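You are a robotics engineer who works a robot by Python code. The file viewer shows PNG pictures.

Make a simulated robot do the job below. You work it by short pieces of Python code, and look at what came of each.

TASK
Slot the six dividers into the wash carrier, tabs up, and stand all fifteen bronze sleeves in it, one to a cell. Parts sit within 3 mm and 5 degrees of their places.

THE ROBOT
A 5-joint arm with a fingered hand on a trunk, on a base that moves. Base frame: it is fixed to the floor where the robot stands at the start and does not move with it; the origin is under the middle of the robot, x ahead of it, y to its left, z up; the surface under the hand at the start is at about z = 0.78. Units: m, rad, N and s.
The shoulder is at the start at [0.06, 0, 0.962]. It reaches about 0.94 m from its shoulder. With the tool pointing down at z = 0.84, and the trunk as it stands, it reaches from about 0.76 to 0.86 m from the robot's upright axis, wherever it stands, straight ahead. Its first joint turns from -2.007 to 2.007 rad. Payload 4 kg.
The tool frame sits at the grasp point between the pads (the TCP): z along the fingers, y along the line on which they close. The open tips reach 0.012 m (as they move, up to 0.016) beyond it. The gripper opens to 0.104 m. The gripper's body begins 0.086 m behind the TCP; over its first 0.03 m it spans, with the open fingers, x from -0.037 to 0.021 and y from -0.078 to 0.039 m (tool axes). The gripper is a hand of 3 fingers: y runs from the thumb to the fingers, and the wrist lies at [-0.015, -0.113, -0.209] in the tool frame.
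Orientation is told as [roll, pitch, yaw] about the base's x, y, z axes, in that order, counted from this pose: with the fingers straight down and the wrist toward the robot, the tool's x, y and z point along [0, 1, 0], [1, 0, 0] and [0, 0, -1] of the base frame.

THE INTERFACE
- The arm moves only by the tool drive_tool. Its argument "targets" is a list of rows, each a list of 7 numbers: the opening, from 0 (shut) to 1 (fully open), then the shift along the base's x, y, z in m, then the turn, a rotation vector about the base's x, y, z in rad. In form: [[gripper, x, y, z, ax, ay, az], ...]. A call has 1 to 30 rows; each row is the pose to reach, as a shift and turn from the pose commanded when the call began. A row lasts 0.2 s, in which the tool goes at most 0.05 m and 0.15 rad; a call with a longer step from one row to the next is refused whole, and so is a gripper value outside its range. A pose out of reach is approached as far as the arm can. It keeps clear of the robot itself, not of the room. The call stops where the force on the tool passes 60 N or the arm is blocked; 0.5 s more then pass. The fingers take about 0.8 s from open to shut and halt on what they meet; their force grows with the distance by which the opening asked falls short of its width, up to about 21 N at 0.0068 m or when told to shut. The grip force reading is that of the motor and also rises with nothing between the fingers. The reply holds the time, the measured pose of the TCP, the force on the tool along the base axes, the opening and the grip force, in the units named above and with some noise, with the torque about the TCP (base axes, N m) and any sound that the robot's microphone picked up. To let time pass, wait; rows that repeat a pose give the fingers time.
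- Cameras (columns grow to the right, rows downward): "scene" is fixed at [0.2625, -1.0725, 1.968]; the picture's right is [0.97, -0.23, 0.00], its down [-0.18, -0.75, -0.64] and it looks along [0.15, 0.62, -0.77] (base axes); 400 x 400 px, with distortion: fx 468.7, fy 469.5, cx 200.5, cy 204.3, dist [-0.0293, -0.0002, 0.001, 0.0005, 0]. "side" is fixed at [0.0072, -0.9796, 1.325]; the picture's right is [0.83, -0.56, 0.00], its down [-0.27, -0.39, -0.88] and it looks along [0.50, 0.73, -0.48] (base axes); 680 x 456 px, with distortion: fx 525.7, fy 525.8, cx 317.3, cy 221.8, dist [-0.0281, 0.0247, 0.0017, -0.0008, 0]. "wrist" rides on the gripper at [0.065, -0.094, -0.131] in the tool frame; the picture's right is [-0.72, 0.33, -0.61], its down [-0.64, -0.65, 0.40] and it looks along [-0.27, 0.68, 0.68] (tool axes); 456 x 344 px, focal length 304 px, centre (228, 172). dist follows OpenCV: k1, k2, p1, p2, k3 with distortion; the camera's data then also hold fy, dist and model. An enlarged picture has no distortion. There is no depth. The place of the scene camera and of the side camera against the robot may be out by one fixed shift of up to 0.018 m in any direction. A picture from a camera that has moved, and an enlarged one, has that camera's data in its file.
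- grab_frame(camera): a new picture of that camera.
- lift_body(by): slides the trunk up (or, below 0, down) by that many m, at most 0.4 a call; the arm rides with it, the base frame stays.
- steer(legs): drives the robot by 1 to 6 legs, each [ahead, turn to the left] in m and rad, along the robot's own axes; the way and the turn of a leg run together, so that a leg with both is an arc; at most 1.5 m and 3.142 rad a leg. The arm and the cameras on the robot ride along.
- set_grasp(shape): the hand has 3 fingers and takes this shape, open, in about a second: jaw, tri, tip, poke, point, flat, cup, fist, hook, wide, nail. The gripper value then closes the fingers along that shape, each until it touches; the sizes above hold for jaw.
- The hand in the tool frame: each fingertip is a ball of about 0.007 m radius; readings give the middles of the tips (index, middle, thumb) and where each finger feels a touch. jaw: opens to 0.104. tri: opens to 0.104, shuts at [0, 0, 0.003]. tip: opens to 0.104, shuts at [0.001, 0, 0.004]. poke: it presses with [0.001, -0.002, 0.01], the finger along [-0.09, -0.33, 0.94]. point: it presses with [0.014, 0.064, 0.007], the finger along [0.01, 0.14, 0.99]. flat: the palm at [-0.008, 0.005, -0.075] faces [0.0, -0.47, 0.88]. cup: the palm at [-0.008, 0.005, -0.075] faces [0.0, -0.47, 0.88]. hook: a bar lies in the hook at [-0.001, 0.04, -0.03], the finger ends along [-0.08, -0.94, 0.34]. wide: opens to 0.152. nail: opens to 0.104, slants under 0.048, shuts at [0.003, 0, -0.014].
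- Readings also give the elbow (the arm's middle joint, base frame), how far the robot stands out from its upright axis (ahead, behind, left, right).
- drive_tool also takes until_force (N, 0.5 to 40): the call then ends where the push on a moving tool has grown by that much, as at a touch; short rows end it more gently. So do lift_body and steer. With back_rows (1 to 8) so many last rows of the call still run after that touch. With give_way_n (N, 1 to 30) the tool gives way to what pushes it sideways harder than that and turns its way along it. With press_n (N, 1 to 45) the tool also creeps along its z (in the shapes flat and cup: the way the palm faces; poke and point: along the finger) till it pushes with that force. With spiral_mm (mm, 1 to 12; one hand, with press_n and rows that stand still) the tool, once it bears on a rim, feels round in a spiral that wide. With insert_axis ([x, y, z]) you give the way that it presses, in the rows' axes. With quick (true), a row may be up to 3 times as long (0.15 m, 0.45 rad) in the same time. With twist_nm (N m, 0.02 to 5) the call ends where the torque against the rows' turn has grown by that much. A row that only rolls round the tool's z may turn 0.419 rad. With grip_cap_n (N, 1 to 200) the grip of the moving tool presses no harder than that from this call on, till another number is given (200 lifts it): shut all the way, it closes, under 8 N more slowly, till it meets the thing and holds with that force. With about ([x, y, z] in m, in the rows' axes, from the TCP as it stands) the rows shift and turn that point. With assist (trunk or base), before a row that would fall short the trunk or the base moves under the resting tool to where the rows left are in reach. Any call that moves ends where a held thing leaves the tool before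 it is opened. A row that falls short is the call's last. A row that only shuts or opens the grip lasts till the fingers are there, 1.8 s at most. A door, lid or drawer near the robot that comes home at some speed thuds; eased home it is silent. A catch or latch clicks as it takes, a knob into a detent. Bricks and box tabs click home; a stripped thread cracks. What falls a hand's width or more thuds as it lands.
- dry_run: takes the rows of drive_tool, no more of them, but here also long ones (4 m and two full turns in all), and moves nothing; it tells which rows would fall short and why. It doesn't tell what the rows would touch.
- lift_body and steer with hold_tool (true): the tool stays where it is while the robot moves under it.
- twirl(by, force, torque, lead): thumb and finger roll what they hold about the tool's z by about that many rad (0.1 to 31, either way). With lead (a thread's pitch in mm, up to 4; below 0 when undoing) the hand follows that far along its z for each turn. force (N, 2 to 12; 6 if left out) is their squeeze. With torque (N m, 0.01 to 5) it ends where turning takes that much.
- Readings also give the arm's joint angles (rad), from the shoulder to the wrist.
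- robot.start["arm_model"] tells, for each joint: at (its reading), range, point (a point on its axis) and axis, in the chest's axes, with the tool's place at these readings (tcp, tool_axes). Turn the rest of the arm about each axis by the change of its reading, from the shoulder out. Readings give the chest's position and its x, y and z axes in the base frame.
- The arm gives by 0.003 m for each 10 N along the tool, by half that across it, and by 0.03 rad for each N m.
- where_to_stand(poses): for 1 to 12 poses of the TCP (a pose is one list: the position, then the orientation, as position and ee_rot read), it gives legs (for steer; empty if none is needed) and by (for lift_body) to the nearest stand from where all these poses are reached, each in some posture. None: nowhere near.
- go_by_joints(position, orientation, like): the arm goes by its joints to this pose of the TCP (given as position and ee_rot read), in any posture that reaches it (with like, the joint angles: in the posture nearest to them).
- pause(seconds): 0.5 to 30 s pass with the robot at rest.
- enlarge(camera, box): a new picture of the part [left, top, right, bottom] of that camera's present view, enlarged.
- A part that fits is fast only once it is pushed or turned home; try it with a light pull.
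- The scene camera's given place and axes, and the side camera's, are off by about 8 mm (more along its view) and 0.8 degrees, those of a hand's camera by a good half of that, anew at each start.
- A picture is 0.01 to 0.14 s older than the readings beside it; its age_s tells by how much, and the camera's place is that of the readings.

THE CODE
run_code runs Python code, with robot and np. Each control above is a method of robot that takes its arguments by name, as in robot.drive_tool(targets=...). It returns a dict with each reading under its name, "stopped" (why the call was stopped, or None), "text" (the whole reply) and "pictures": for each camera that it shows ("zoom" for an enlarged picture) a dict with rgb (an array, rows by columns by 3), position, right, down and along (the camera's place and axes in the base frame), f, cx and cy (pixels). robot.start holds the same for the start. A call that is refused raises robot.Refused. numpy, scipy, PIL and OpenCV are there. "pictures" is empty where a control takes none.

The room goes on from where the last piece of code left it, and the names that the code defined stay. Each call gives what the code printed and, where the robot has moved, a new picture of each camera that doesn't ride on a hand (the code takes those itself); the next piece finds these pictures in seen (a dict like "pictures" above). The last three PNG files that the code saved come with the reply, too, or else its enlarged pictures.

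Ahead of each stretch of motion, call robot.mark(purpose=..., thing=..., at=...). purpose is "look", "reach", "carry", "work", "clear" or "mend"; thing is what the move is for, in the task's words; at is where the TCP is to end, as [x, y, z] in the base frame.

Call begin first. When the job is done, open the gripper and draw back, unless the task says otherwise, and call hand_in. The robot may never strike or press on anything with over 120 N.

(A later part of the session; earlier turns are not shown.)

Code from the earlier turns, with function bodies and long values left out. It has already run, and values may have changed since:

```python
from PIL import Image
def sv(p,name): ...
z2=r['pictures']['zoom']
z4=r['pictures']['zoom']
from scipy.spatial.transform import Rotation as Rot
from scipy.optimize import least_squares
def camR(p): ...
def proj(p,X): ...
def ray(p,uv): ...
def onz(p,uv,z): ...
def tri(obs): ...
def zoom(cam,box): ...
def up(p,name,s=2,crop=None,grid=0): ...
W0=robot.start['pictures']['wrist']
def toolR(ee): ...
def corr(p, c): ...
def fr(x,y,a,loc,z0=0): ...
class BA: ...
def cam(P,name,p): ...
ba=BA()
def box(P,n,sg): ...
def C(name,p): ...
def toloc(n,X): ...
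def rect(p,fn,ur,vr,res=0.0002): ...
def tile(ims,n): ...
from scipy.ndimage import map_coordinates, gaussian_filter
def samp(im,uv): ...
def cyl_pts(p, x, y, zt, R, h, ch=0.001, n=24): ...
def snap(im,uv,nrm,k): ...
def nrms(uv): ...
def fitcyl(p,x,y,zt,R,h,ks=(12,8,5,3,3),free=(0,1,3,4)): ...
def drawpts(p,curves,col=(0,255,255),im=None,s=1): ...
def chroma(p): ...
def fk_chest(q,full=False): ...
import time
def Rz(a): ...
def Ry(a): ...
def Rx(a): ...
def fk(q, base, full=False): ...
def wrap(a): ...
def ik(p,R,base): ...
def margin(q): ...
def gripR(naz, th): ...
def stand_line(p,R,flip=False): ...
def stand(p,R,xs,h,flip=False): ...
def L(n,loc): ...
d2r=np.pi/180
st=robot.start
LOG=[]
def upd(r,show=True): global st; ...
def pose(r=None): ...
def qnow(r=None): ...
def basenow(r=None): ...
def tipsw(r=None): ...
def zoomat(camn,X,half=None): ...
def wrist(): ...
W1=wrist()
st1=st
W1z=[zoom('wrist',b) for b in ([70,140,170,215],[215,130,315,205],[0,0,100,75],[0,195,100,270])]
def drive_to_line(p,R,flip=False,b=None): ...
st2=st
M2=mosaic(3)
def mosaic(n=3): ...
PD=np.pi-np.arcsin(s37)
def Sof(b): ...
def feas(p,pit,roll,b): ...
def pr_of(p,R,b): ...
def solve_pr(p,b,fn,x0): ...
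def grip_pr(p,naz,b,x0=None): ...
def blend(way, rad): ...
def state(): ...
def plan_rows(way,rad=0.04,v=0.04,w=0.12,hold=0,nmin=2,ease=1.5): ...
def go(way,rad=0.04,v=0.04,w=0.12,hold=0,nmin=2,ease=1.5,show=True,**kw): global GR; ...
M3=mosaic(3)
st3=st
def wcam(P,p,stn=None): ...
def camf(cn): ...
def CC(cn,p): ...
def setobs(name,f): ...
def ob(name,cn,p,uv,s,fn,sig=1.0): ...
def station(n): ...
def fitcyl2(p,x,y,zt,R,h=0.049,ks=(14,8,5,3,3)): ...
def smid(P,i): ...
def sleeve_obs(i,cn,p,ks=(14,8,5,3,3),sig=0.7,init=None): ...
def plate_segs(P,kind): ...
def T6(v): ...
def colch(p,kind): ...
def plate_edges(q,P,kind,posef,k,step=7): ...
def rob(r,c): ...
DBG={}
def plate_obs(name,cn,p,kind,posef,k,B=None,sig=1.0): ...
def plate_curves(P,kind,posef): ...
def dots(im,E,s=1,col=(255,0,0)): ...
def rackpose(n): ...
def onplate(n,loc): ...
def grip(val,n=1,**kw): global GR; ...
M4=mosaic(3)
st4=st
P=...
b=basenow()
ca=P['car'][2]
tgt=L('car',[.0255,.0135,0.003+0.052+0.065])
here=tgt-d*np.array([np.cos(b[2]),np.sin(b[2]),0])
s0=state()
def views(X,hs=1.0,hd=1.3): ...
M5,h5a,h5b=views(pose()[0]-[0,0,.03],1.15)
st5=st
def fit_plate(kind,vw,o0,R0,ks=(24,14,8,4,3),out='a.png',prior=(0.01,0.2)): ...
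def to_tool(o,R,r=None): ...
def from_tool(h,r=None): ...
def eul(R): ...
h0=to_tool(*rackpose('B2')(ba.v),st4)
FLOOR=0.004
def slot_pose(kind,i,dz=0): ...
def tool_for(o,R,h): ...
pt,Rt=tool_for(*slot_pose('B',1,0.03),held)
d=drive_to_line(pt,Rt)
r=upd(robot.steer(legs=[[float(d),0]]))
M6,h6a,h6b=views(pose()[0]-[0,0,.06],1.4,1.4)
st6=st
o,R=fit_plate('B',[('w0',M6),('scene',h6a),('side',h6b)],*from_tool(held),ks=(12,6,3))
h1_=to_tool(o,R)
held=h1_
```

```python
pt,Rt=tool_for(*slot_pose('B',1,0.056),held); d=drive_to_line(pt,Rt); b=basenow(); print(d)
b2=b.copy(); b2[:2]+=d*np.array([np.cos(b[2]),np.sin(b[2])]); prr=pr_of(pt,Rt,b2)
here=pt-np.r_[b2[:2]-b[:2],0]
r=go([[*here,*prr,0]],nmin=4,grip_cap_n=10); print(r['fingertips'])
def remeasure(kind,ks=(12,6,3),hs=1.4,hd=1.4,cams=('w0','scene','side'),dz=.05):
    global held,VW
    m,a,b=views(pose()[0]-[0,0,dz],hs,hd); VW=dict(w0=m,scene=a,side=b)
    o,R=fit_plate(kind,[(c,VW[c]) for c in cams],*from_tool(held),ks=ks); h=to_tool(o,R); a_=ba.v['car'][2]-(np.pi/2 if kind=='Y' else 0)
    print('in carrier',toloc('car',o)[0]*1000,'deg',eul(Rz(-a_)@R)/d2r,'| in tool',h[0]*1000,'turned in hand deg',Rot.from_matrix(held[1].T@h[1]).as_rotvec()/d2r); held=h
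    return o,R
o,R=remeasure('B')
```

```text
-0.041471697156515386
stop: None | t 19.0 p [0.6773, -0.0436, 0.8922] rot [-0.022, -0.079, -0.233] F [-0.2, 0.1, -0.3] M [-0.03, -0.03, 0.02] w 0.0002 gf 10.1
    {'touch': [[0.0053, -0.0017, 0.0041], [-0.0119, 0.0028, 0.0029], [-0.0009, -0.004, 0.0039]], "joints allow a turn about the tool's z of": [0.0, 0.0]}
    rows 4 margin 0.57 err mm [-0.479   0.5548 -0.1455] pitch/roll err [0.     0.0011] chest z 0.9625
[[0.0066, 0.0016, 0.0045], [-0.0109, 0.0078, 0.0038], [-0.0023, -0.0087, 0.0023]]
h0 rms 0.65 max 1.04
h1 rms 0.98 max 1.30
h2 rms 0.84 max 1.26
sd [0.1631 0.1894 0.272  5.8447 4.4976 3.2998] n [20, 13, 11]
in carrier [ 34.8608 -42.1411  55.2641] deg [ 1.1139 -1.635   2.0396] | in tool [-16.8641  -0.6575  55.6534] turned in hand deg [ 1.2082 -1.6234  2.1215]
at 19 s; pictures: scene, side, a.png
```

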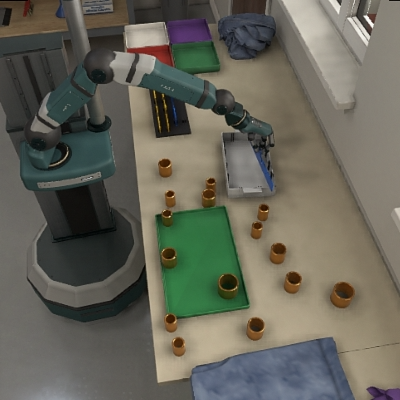

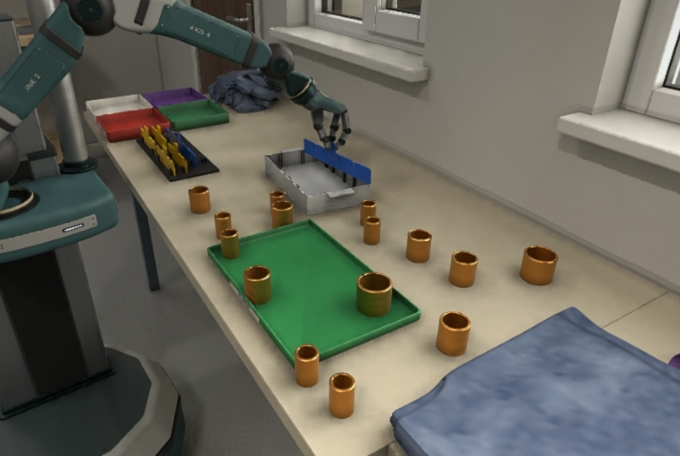

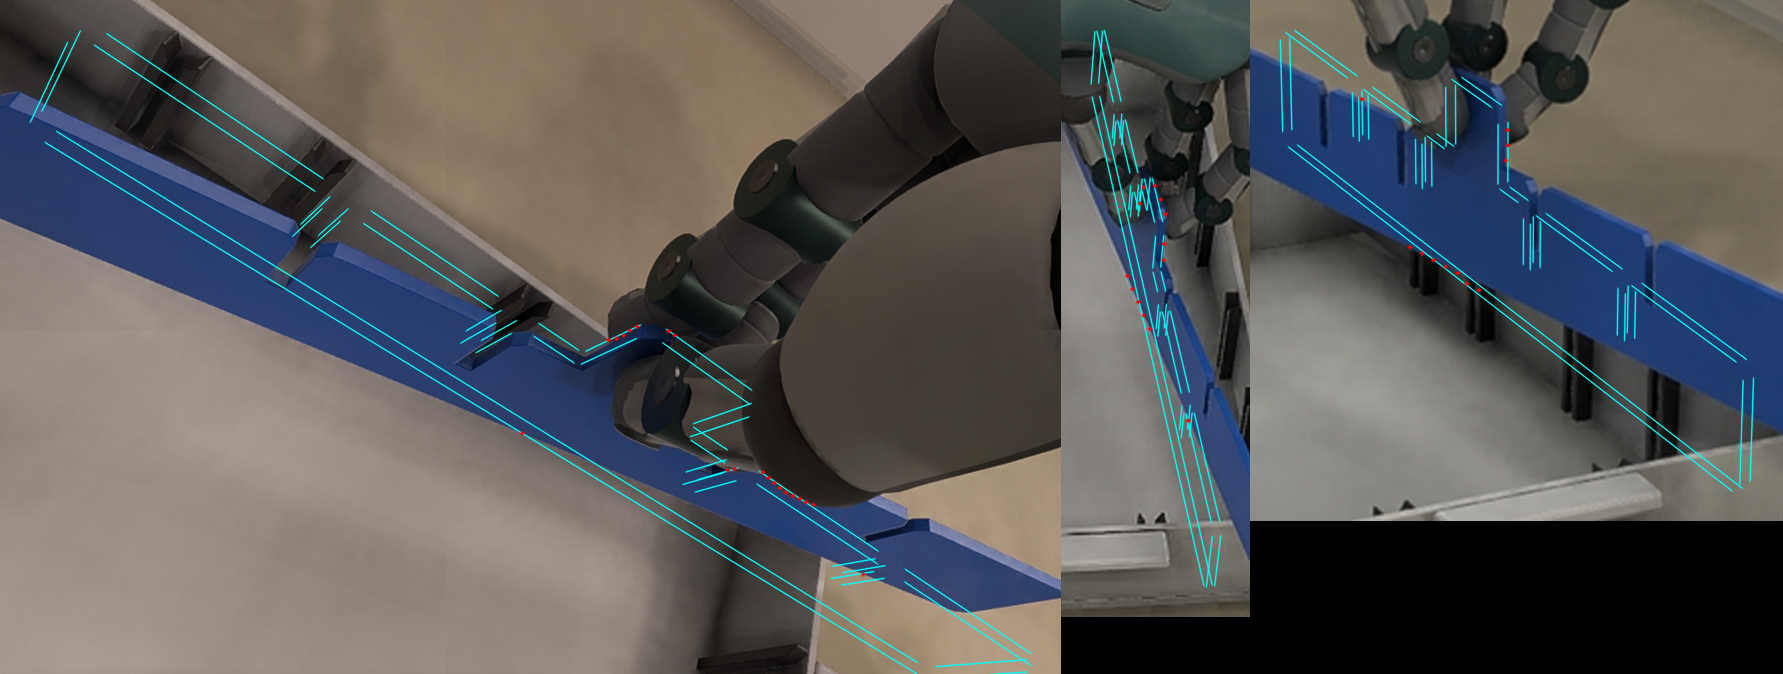

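```python
o0,R0_=from_tool(held); c=np.array([0,0.012,0.048]); R1=Rz(13*d2r)@R0_; o1=o0+R0_@c-R1@c
o,R=fit_plate('B',[(c_,VW[c_]) for c_ in VW],o1,R1,ks=(30,20,12,6,3)); h=to_tool(o,R)
print('in carrier',toloc('car',o)[0]*1000,'deg',eul(Rz(-ca)@R)/d2r,'| in tool',h[0]*1000,'turned vs rack',Rot.from_matrix(h0[1].T@h[1]).as_rotvec()/d2r); held=h
print('tips in plate',(tipsw()-o)@R*1000)
zt=zoom('wrist',[180,190,280,290]); up(zt,'b.png',2)
zz=zoomat('scene',pose()[0]); up(zz,'c.png',2)
```

```text
h0 rms 0.16 max 0.40
h1 rms 0.27 max 0.90
h2 rms 0.23 max 0.68
sd [0.139  0.1637 0.1722 1.9452 3.0878 1.0889] n [165, 53, 88]
in carrier [ 34.9642 -42.6271  60.0683] deg [-2.1024 -0.8325  9.1346] | in tool [-17.4469  -0.1423  50.8867] turned vs rack [-0.1838  3.1905 13.273 ]
tips in plate [[ 4.4996 23.1416 46.6608]
 [ 6.5071  4.6917 47.5263]
 [-7.6632 16.8257 48.182 ]]
at 19 s; pictures: b.png, c.png
```

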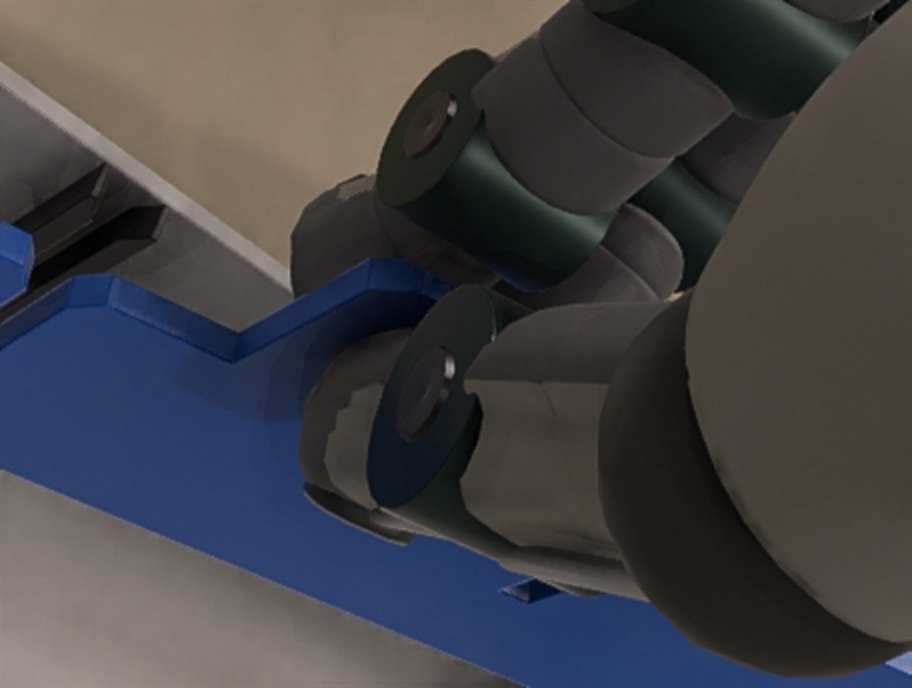

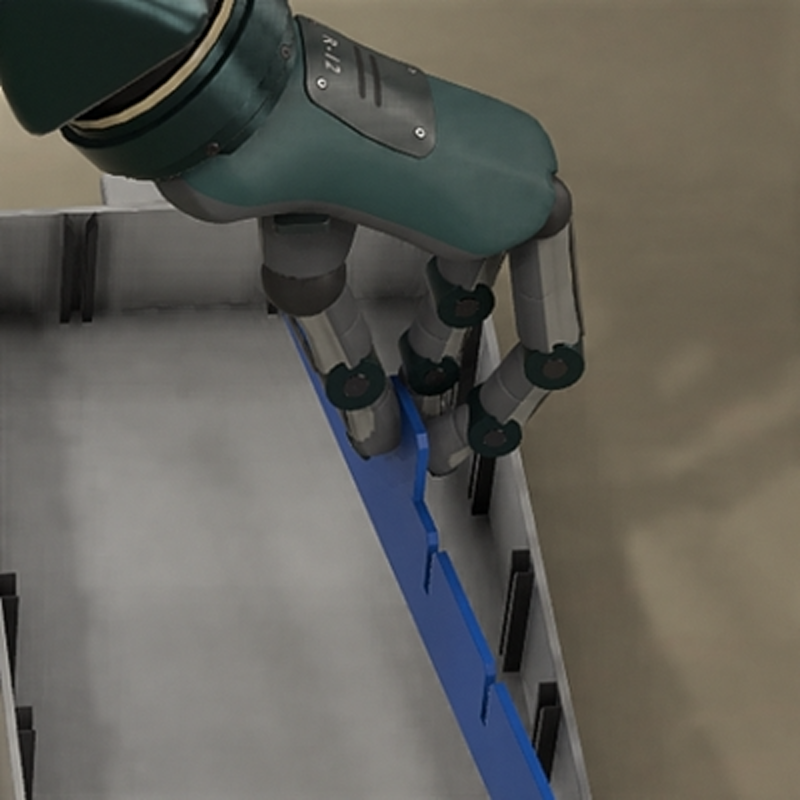

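```python
r=upd(robot.pause(seconds=0.5)); print(r['fingertips'])
o,R=remeasure('B',ks=(30,20,12,6,3))
```

```text
stop: None | t 19.5 p [0.6781, -0.0455, 0.8919] rot [-0.022, -0.079, -0.233] F [0.2, 0.1, 0.5] M [-0.01, 0.04, 0.0] w 0.0002 gf 10.4
    {'mean force': [-0.24, 0.13, -0.22], 'touch': [[0.0062, -0.0018, 0.0027], [-0.012, 0.002, 0.0041], [0.0007, -0.0033, 0.0049]]}
[[0.0064, 0.0015, 0.0033], [-0.0106, 0.0067, 0.0046], [-0.0022, -0.0086, 0.0033]]
h0 rms 0.21 max 0.40
h1 rms 0.31 max 0.83
h2 rms 0.27 max 0.67
sd [0.1494 0.214  0.173  1.9582 3.4152 1.1079] n [169, 57, 88]
in carrier [ 35.3137 -42.4065  60.0082] deg [-1.4855 -2.3868 11.0084] | in tool [-15.5461  -1.0041  50.5359] turned in hand deg [ 0.6694 -1.6121  1.8235]
at 19 s; pictures: scene, side
```

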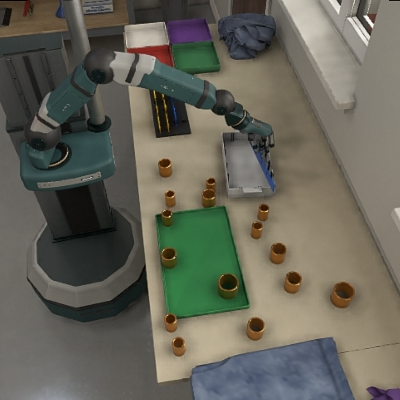

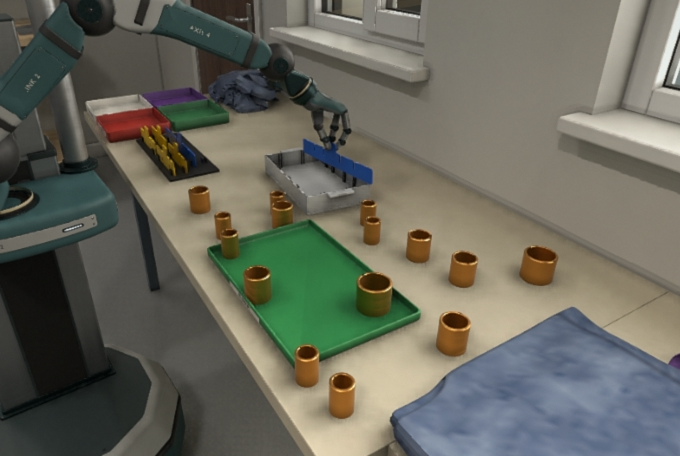

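```python
r=upd(robot.pause(seconds=1.0)); print(r['fingertips'])
o,R=remeasure('B',ks=(30,20,12,6,3))
p,Rt=pose(); print('touch in plate',(np.array(r['touch'])@Rt.T+p-o)@R*1000)
```

```text
stop: None | t 20.5 p [0.6781, -0.0454, 0.8919] rot [-0.022, -0.079, -0.233] F [-0.2, 0.9, -0.8] M [-0.03, -0.01, 0.03] w 0.0002 gf 10.0
    {'mean force': [-0.07, -0.11, -0.24], 'touch': [[0.0061, -0.0014, 0.0044], [-0.0116, 0.0021, 0.0022], [-0.0002, -0.0044, 0.003]]}
[[0.0064, 0.0015, 0.0033], [-0.0106, 0.0067, 0.0046], [-0.0005, -0.0096, 0.0027]]
h0 rms 0.22 max 0.38
h1 rms 0.36 max 0.87
h2 rms 0.25 max 0.67
sd [0.1499 0.1835 0.1774 2.1375 3.5802 1.2118] n [170, 52, 88]
in carrier [ 35.3977 -41.5167  59.9677] deg [-1.3576 -3.1676 10.0854] | in tool [-14.7491  -0.9615  50.5624] turned in hand deg [ 0.0831 -0.7576 -0.9409]
touch in plate [[ 3.8855 21.1067 45.883 ]
 [ 2.9571  3.1253 48.3704]
 [-0.5735 15.7445 47.3018]]
at 20 s; pictures: scene, side
```

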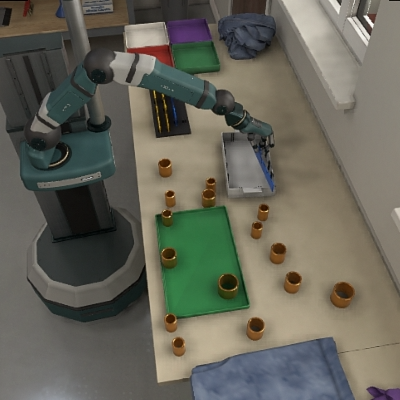

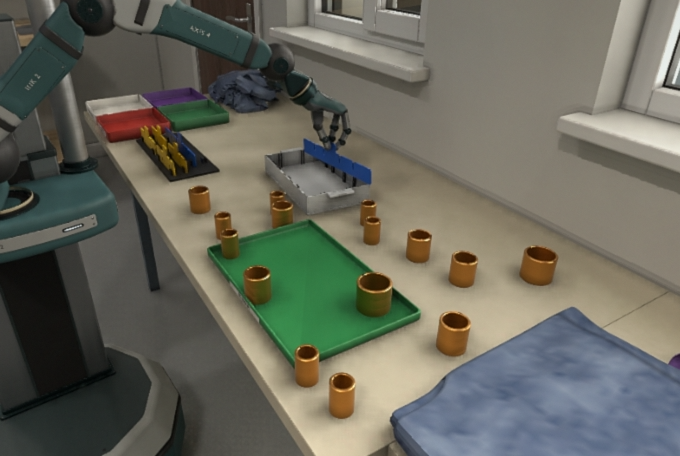

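```python
def best_pr(o,R,h,b,wts=(1,1,1)):
    # feasible tool pose that puts the plate's bottom middle at o with the least weighted turn error (plate axes)
    pt,Rt=tool_for(o,R,h); x=np.array(pr_of(pt,Rt,b))
    def mk(x):
        p=pt
        for _ in range(4): Rf=feas(p,x[0],x[1],b); p=o-Rf@h[0]
        return p,Rf
    def f(x): return Rot.from_matrix(R.T@mk(x)[1]@h[1]).as_rotvec()*wts
    x=least_squares(f,x).x; return np.r_[mk(x)[0],x],f(x)/wts/d2r
pt,Rt=tool_for(*slot_pose('B',1,0.03),held); d=drive_to_line(pt,Rt); print(d)
robot.mark(purpose='carry',thing='first blue divider',at=[float(x) for x in pt])
r=upd(robot.steer(legs=[[float(d),0]]))
o,R=remeasure('B',ks=(20,12,6,3))
s,e=best_pr(*slot_pose('B',1,0.049),held,basenow()); print(s,e,'left',drive_to_line(*tool_for(*slot_pose('B',1,0.03),held)))
```

```text
-0.16898273926376448
stop: None | t 22.0 p [0.6748, 0.1252, 0.8917] rot [-0.022, -0.079, -0.233] F [-0.3, -0.4, -0.4] M [0.04, -0.06, 0.02] w 0.0002 gf 10.3
    {'touch': [[0.0064, -0.0018, 0.0035], [-0.011, 0.0015, 0.0032], [-0.0005, -0.0041, 0.003]]}
h0 rms 0.15 max 0.42
h1 rms 1.27 max 1.32
h2 rms 0.26 max 0.82
sd [0.1678 0.2749 0.2025 2.7345 3.5627 1.7297] n [149, 22, 62]
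in carrier [  2.2432 124.3111  62.0209] deg [-1.6495 -3.7629  9.612 ] | in tool [-16.8664  -2.6275  48.2162] turned in hand deg [-0.3205 -0.5827 -0.4881]
[ 0.6833 -0.0037  0.8828  2.4874 -0.0213] [-0.1989  0.0519 -0.1417] left 0.0062802731671182934
at 22 s; pictures: scene, side, a.png
```

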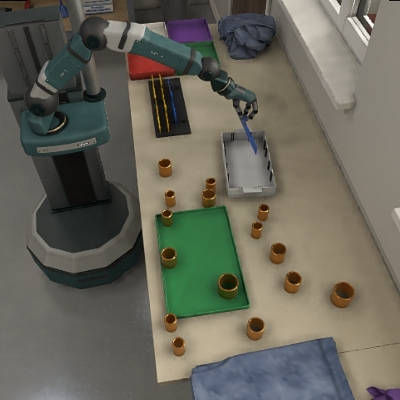

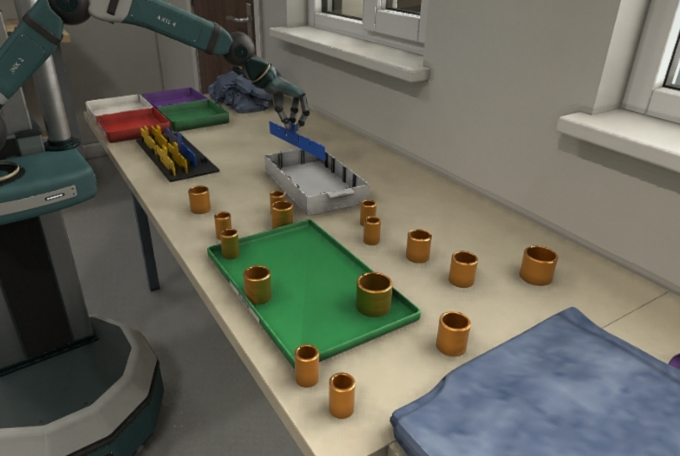

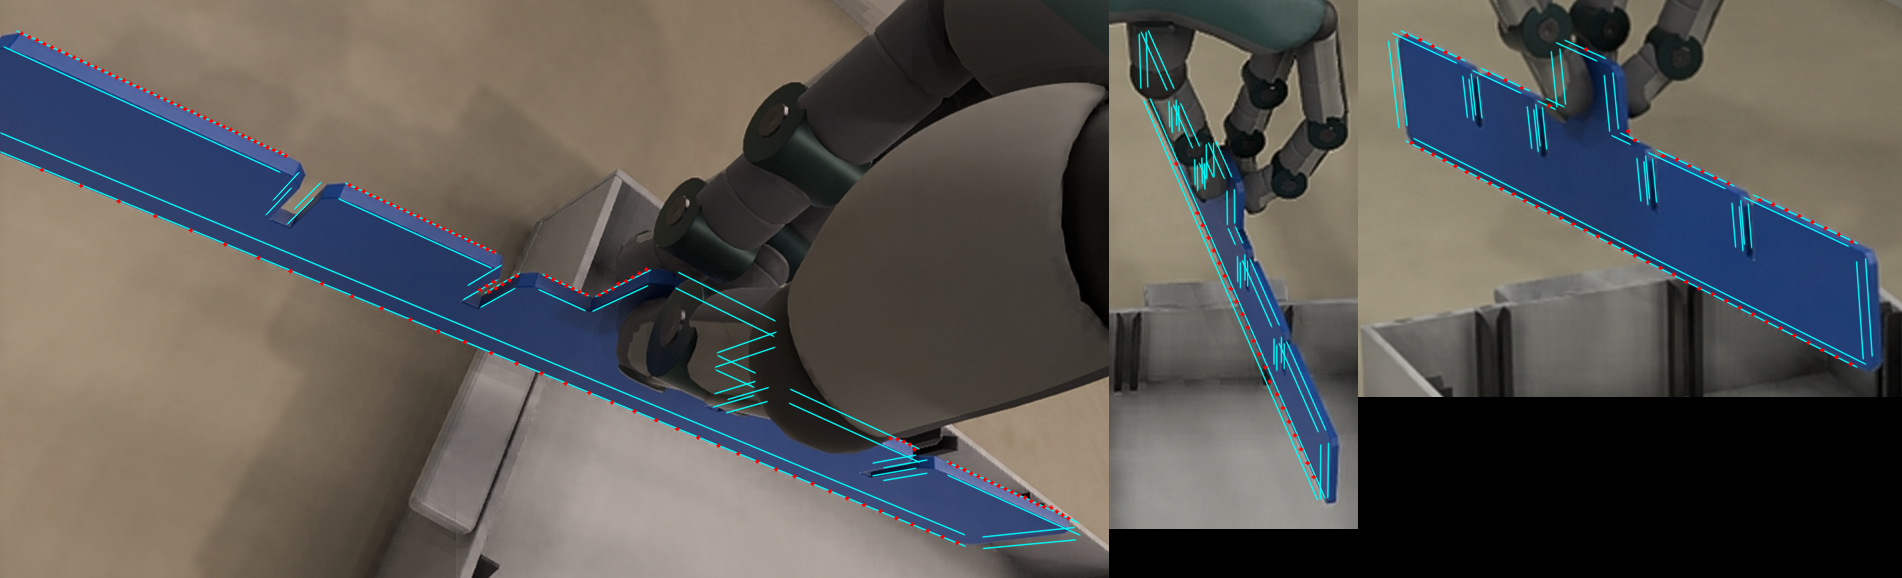

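```python
def rob(r,c): return r/(1+(r/c)**2)**0.3
hprev=(np.array([-14.7491,-0.9615,50.5624])/1000,held[1])
o,R=fit_plate('B',[(c_,VW[c_]) for c_ in VW],*from_tool(hprev),ks=(12,8,6,3)); held=to_tool(o,R)
print('in carrier',toloc('car',o)[0]*1000,'deg',eul(Rz(-ca)@R)/d2r,'| in tool',held[0]*1000)
s,e=best_pr(*slot_pose('B',1,0.049),held,basenow()); print(s,e,'left',drive_to_line(*tool_for(*slot_pose('B',1,0.03),held)))
```

```text
h0 rms 0.50 max 0.83
h1 rms 0.76 max 1.13
h2 rms 0.30 max 0.88
sd [0.1699 0.1497 0.1928 2.548  4.7322 1.6355] n [152, 42, 71]
in carrier [  3.9579 123.6006  60.9354] deg [-1.2536 -3.7194 10.3202] | in tool [-17.4306  -0.9593  49.45  ]
[ 0.6819 -0.0027  0.8841  2.485  -0.0152] [ 0.4163 -0.1086  0.2983] left -0.013254370800519392
at 22 s; pictures: a.png
```

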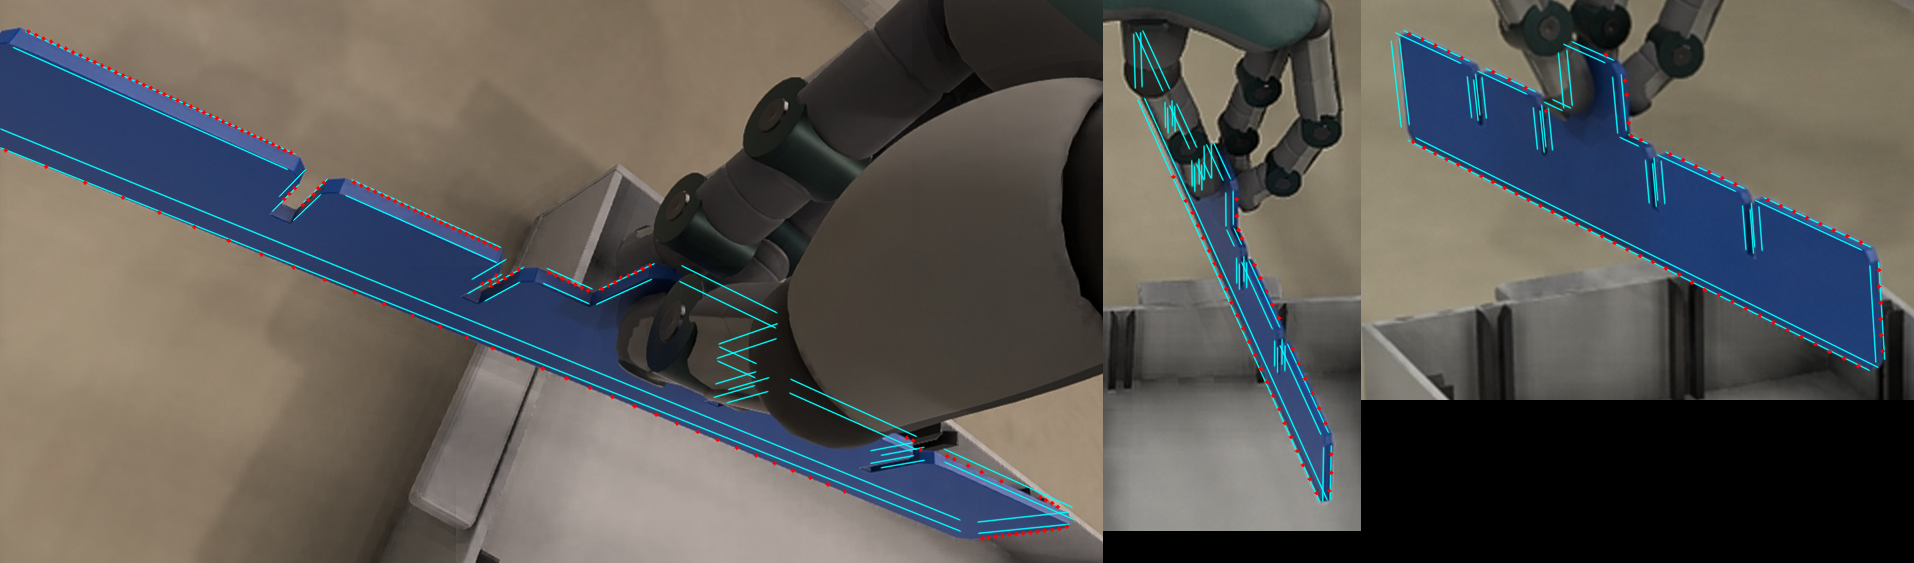

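```python
ow,Rw=fit_plate('B',[('w0',VW['w0'])],*from_tool(hprev),ks=(12,8,6,3),out='b.png'); hw=to_tool(ow,Rw)
print('wrist',toloc('car',ow)[0]*1000,eul(Rz(-ca)@Rw)/d2r,hw[0]*1000)
of,Rf=fit_plate('B',[('scene',VW['scene']),('side',VW['side'])],o,R,ks=(12,8,6,3),out='c.png')
print('fixed',toloc('car',of)[0]*1000,eul(Rz(-ca)@Rf)/d2r)
print(fk(qnow(),basenow())[0],pose()[0],VW['w0']['position'],VW['scene']['age_s'],VW['side']['age_s'])
w=wrist(); print(w['position'],w['age_s'],pose()[0]+pose()[1]@[.065,-.094,-.131])
for l in LOG[-8:]: print(l['time'],np.array(l['position'])-fk(qnow(l),basenow(l))[0])
```

```text
h0 rms 0.13 max 0.56
sd [0.4237 0.2748 0.6619 4.0794 3.8658 1.964 ] n [170]
wrist [  4.0957 123.1273  58.4058] [-1.2476 -2.9349  9.7875] [-17.8375  -0.9895  51.9946]
h0 rms 0.39 max 1.34
h1 rms 0.18 max 0.80
sd [0.3095 0.5567 0.231  2.3165 6.1525 1.8124] n [46, 79]
fixed [  5.4182 124.6946  59.8307] [-1.5362 -3.0132  9.7625]
[0.6738 0.1222 0.8914] [0.6748 0.1252 0.8917] [0.5877 0.213  1.0133] 0.115 0.134
[0.5877 0.213  1.0133] 0.11 [0.5893 0.2152 1.0134]
12.2 [ 0.0001  0.0003 -0.0009]
13.3 [ 0.      0.0002 -0.0008]
15.7 [ 0.0002  0.0009 -0.0023]
17.7 [-0.0006  0.0006 -0.0008]
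19.0 [-0.0004  0.0003 -0.0009]
19.5 [-0.0001 -0.0013 -0.0007]
20.5 [-0.0001 -0.0012 -0.0007]
22.0 [0.001  0.003  0.0003]
at 22 s; pictures: b.png, c.png
```

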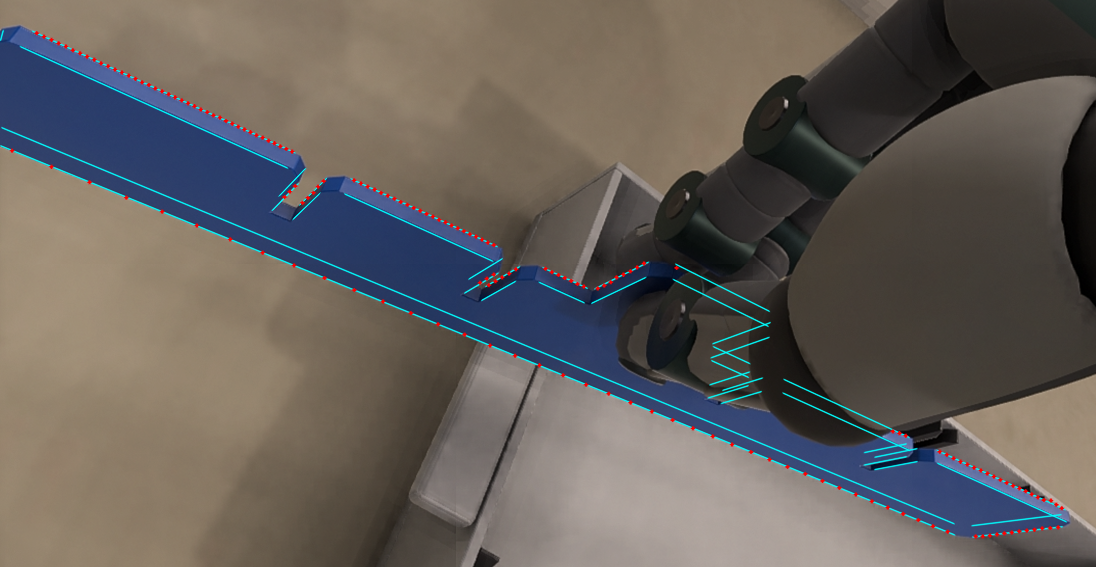

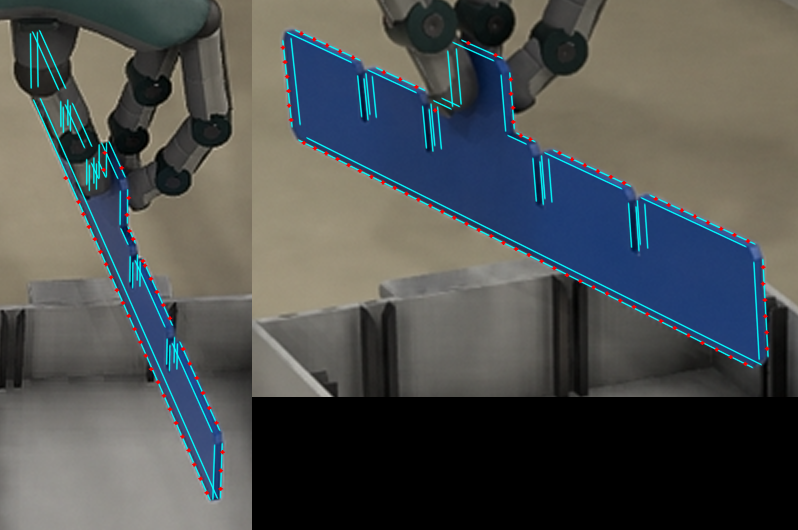

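```python
# mount of the hand camera from all stations so far
sts=[(robot.start,W0),(st1,W1),(st2,M2),(st3,M3),(st4,M4),(st5,M5),(st6,M6),(st,VW['w0'])]
ms=[]
for r,w in sts:
    p,Rt=pose(r); ms.append(np.r_[Rt.T@(np.array(w['position'])-p),Rot.from_matrix(Rt.T@camR(w).T).as_rotvec()])
ms=np.array(ms); print(ms.mean(0),ms.std(0)*1000)
MT=np.array([0.065,-0.094,-0.131])*0.5+ms.mean(0)[:3]*0.5; MR=Rot.from_rotvec(ms.mean(0)[3:]).as_matrix()
def fused(r,w):
    p,Rt=pose(r); pf,Rf=fk(qnow(r),basenow(r)); Rc=camR(w).T@MR.T
    Rm=Rot.from_matrix([Rt,Rc,Rf]).mean(weights=[1,1,.5]).as_matrix(); pc=np.array(w['position'])-Rm@MT
    return (p+pc+0.6*(pf+[0,0,-0.0006]))/2.6,Rm
def retag(w,r):
    p,Rm=fused(r,w); w['tool']=(p,Rm); w['position']=p+Rm@MT; w['right'],w['down'],w['along']=(Rm@MR).T; return w
for r,w in sts: retag(w,r)
for z in W1z:
    for k in('position','right','down','along'): z[k]=W1[k]
def station(n): ba.add(n,np.zeros(6),[.0007]*3+[.001]*3)
for n in('w1','w2','w3','w4','w5','w6','w7'): station(n)
ba.add('cd',[0.0025,0.005,0.005,0.004],[.0004,.0006,.0006,.0006]) # wall, guide half width, guide depth, floor
def car_segs(P):
    W,Lg,H=P['car'][3:]; t,gw,gd,fl=P['cd']; a,b=W/2,Lg/2; S=[];M=[]
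    # each: p0,p1, normal of face 1, normal of face 2, type
    ex,ey,ez=np.eye(3)
    for s in(-1,1):
        S+=[[(s*a,-b+.004,H),(s*a,b-.004,H)]]; M+=[(s*ex,ez,'sil')]
        for y0,y1 in((-a+.004,-.034),(.034,a-.004)): S+=[[(y0,s*b,H),(y1,s*b,H)]]; M+=[(s*ey,ez,'sil')]
        S+=[[(s*(a-t),-b+.006,H),(s*(a-t),b-.006,H)],[(-a+.006,s*(b-t),H),(a-.006,s*(b-t),H)]]; M+=[(-s*ex,ez,'rim'),(-s*ey,ez,'rim')]
        for s2 in(-1,1): S+=[[(s*a,s2*b,.008),(s*a,s2*b,H-.003)]]; M+=[(s*ex,s2*ey,'sil')]
        for s2 in(-1,1):
            for y in P['gy']:
                S+=[[(s*(a-t-gd),y+s2*gw,fl+.004),(s*(a-t-gd),y+s2*gw,H-.007)],[(s*(a-t),y+s2*gw,fl+.004),(s*(a-t),y+s2*gw,H-.003)]]; M+=[(-s*ex,s2*ey,'g1'),(-s*ex,s2*ey,'g2')]
            for x in P['gx']:
                S+=[[(x+s2*gw,s*(b-t-gd),fl+.004),(x+s2*gw,s*(b-t-gd),H-.007)],[(x+s2*gw,s*(b-t),fl+.004),(x+s2*gw,s*(b-t),H-.003)]]; M+=[(-s*ey,s2*ex,'g1'),(-s*ey,s2*ex,'g2')]
    return np.array(S),M
def car_edges(q,P,k,step=8):
    S,M=car_segs(P); x,y,a,W,Lg,H=P['car']; z0=P['z0'][0]; cl=Rz(-a)@(np.array(q['position'])-[x,y,z0]); t=P['cd'][0]
    im=gaussian_filter(np.asarray(q['rgb']).astype(float),(0.6,0.6,0)); Hh,Wd=im.shape[:2]; lum=im.mean(2); sat=(im.max(2)-im.min(2))/(im.max(2)+25); warm=(im[...,0]-im[...,2])/(im.sum(2)+30)
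    idx=[];tt=[];ins=[];ty=[]
    for i,((p0,p1),(n1,n2,typ)) in enumerate(zip(S,M)):
        v1,v2=n1@(cl-p0)>0,n2@(cl-p0)>0
        if typ=='sil':
            if v1==v2: continue
            d=-n2 if v1 else -n1
        elif typ=='rim':
            if not v1: continue
            d=-n1
        elif typ=='g1':
            if not v1 or v2: continue
            d=-n2
        else:
            if not(v1 and v2): continue
            d=n1
        X=fr(x,y,a,[p0,p1],z0)
        if (((X-q['position'])@q['along'])<0.02).any(): continue
        U=proj(q,X); m=int(np.clip(np.linalg.norm(U[1]-U[0])/step,2,60)); idx+=[i]*m; tt+=list((np.arange(m)+.5)/m); ins+=[d]*m; ty+=[typ]*m
    idx,tt,ins,ty=map(np.array,(idx,tt,ins,ty))
    def loc(P,sel=slice(None)):
        S,_=car_segs(P); return S[idx[sel],0]+(S[idx[sel],1]-S[idx[sel],0])*tt[sel,None]
    Wp=lambda P,l:fr(*P['car'][:3],l,P['z0'][0])
    l=loc(P); U=proj(q,Wp(P,l)); tg=proj(q,Wp(P,l+(S[idx,1]-S[idx,0])*.01))-U; tg/=np.linalg.norm(tg,axis=1)[:,None]; N=np.c_[-tg[:,1],tg[:,0]]
    N*=-np.sign(((proj(q,Wp(P,l+ins*.0005))-U)*N).sum(1))[:,None]
    cr=l+(cl-l)*((H-l[:,2])/(cl[2]-l[:,2]))[:,None]; isg=np.char.startswith(ty,'g')
    vis=~isg|((np.abs(cr[:,0])<W/2-t+1e-5)&(np.abs(cr[:,1])<Lg/2-t+1e-5))
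    s=np.arange(-k-4,k+4.01,.25); XY=U[:,None,:]+s[None,:,None]*N[:,None,:]; ss=s[16:-16]
    pl,ps,pw=[samp(c[...,None],XY)[...,0] for c in(lum,sat,warm)]; pi=samp(im,XY); I,O=slice(6,-26),slice(26,-6)
    dl=pl[:,20:-12]-pl[:,12:-20]; gm=np.linalg.norm(pi[:,20:-12]-pi[:,12:-20],axis=2)
    g=np.where(isg[:,None],dl*((pl[:,I]<0.6*pl[:,O])&(ps[:,I]<.25)&(ps[:,O]<.2)&(pl[:,O]>45)),0)
    g=np.where((ty=='rim')[:,None],-dl*((pl[:,I]>1.1*pl[:,O])&(pl[:,O]>0.45*pl[:,I])&(ps[:,I]<.16)&(ps[:,O]<.2)&(pl[:,I]>90)),g)
    g=np.where((ty=='sil')[:,None],gm*((pw[:,O]-pw[:,I]>0.022)&(ps[:,I]<.18)&(ps[:,O]<.4)&(pl[:,I]>70)),g)
    g=g*np.exp(-.5*(ss/k)**2); j=g.argmax(1); E=U+ss[j][:,None]*N
    sel=np.where(vis&(g.max(1)>7)&(j>0)&(j<len(ss)-1)&(E>5).all(1)&(E[:,0]<Wd-5)&(E[:,1]<Hh-5))[0]
    return (lambda P:Wp(P,loc(P,sel))),E[sel],N[sel]
def car_obs(name,cn,p,k,B=None,sig=1.0):
    B=B or ba; cf=camf(cn); PP={**ba.v,**B.v}; f,E,N=car_edges(cf(PP,p),PP,k); DBG[name]=E
    B.obs=[o for o in B.obs if o[0]!=name]
    if len(E)<3: return
    w=1/sig/np.sqrt(max(len(E)/40,1)); c=max(k/3,1.0)
    def res(P):
        P={**ba.v,**P} if B is not ba else P
        return rob(((proj(cf(P,p),f(P))-E)*N).sum(1),c)*w
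    B.obs.append((name,res))
def car_curves(P): return [fr(*P['car'][:3],s,P['z0'][0]) for s in car_segs(P)[0]]
M7=VW['w0']; CV=[('scene',z2),('side',z4),('w2',M2),('w5',M5),('w6',M6),('w7',M7)]
ba.obs=[o for o in ba.obs if o[0] not in('car w2',)]
ob('car sc','scene',z2,[[131,119],[535,100],[645,628],[194,649],[190,735],[633,712]],2,lambda P:box(P,'car',[[-1,1,1],[1,1,1],[1,-1,1],[-1,-1,1],[-1,-1,0],[1,-1,0]]),1.5)
ob('car sd','side',z4,[[106,220],[702,122],[1249,538],[567,675],[568,870],[114,392]],2,lambda P:box(P,'car',[[-1,1,1],[1,1,1],[1,-1,1],[-1,-1,1],[-1,-1,0],[-1,1,0]]),1.5)
t0=time.time()
for k in (9,4):
    for cn,p in CV: car_obs('ce '+cn,cn,p,k if cn[0]=='w' else 3,sig=1.0 if cn[0]=='w' else 0.6)
    P=ba.solve(show=False)
print(time.time()-t0)
for k in('z0','car','cd','gx','gy','wr','w2','w5','w6','w7'): print(k,P[k]*1000,ba.sd[k]*1000)
for (n,f) in ba.obs:
    if n[:2] in('ce','ca'): print(n,len(f(P)),np.sqrt(np.mean(f(P)**2)))
def showcar(cn,p,s=1,name=None): return dots(drawpts(CC(cn,p),car_curves(ba.v),s=s),DBG[name or 'ce '+cn],s)
Image.fromarray(showcar('side',z4,2)).save('a.png'); Image.fromarray(showcar('scene',z2,3)).save('b.png'); Image.fromarray(showcar('w6',M6)).save('c.png')
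```

```text
[ 0.0642 -0.0944 -0.1308 -0.6774  0.8359  2.3452] [0.9459 0.7916 0.3969 1.4866 0.8649 1.0119]
114.86489748954773
z0 [781.6487] [0.3573]
car [ 648.7339  -15.8741 -164.0674  155.107   269.1292   45.7101] [0.3742 0.3938 0.797  0.2865 0.3135 0.1885]
cd [2.5394 4.7579 4.8947 3.9999] [0.0663 0.099  0.1406 0.6   ]
gx [-37.5513  25.4985] [0.1848 0.1916]
gy [-70.3717 -19.2146  43.5178  82.5917] [0.1784 0.2057 0.1683 0.1917]
wr [-2.2798 -3.2184 -1.6004  2.1553 -4.497   5.1225] [0.4039 0.4156 0.4144 1.3805 1.1591 0.8347]
w2 [ 0.374  -0.1624  0.3827 -0.7409  0.302   0.2552] [0.4354 0.4649 0.5138 0.863  0.8778 0.7237]
w5 [-0.5737 -0.0938 -0.5092  0.2525  0.4327 -0.1208] [0.4805 0.6193 0.5149 0.8654 0.9493 0.8506]
w6 [ 0.0512 -0.5766 -0.3392 -0.0159  0.0105 -0.0607] [0.4173 0.3798 0.4243 0.8464 0.9475 0.7877]
w7 [ 0.6226  0.6684  1.0053 -0.4935 -0.4852  0.3991] [0.4433 0.4547 0.469  0.8252 0.9514 0.8273]
car w3 2 2.1071593785342593
car sc 6 0.8006081376511918
car sd 6 0.9774329912773222
ce scene 148 0.42308631879205794
ce side 237 0.3021774019782598
ce w2 123 0.31193581587758723
ce w5 114 0.24052159216942906
ce w6 125 0.24803338000937464
ce w7 78 0.4193129355712832
at 22 s; pictures: a.png, b.png, c.png
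```

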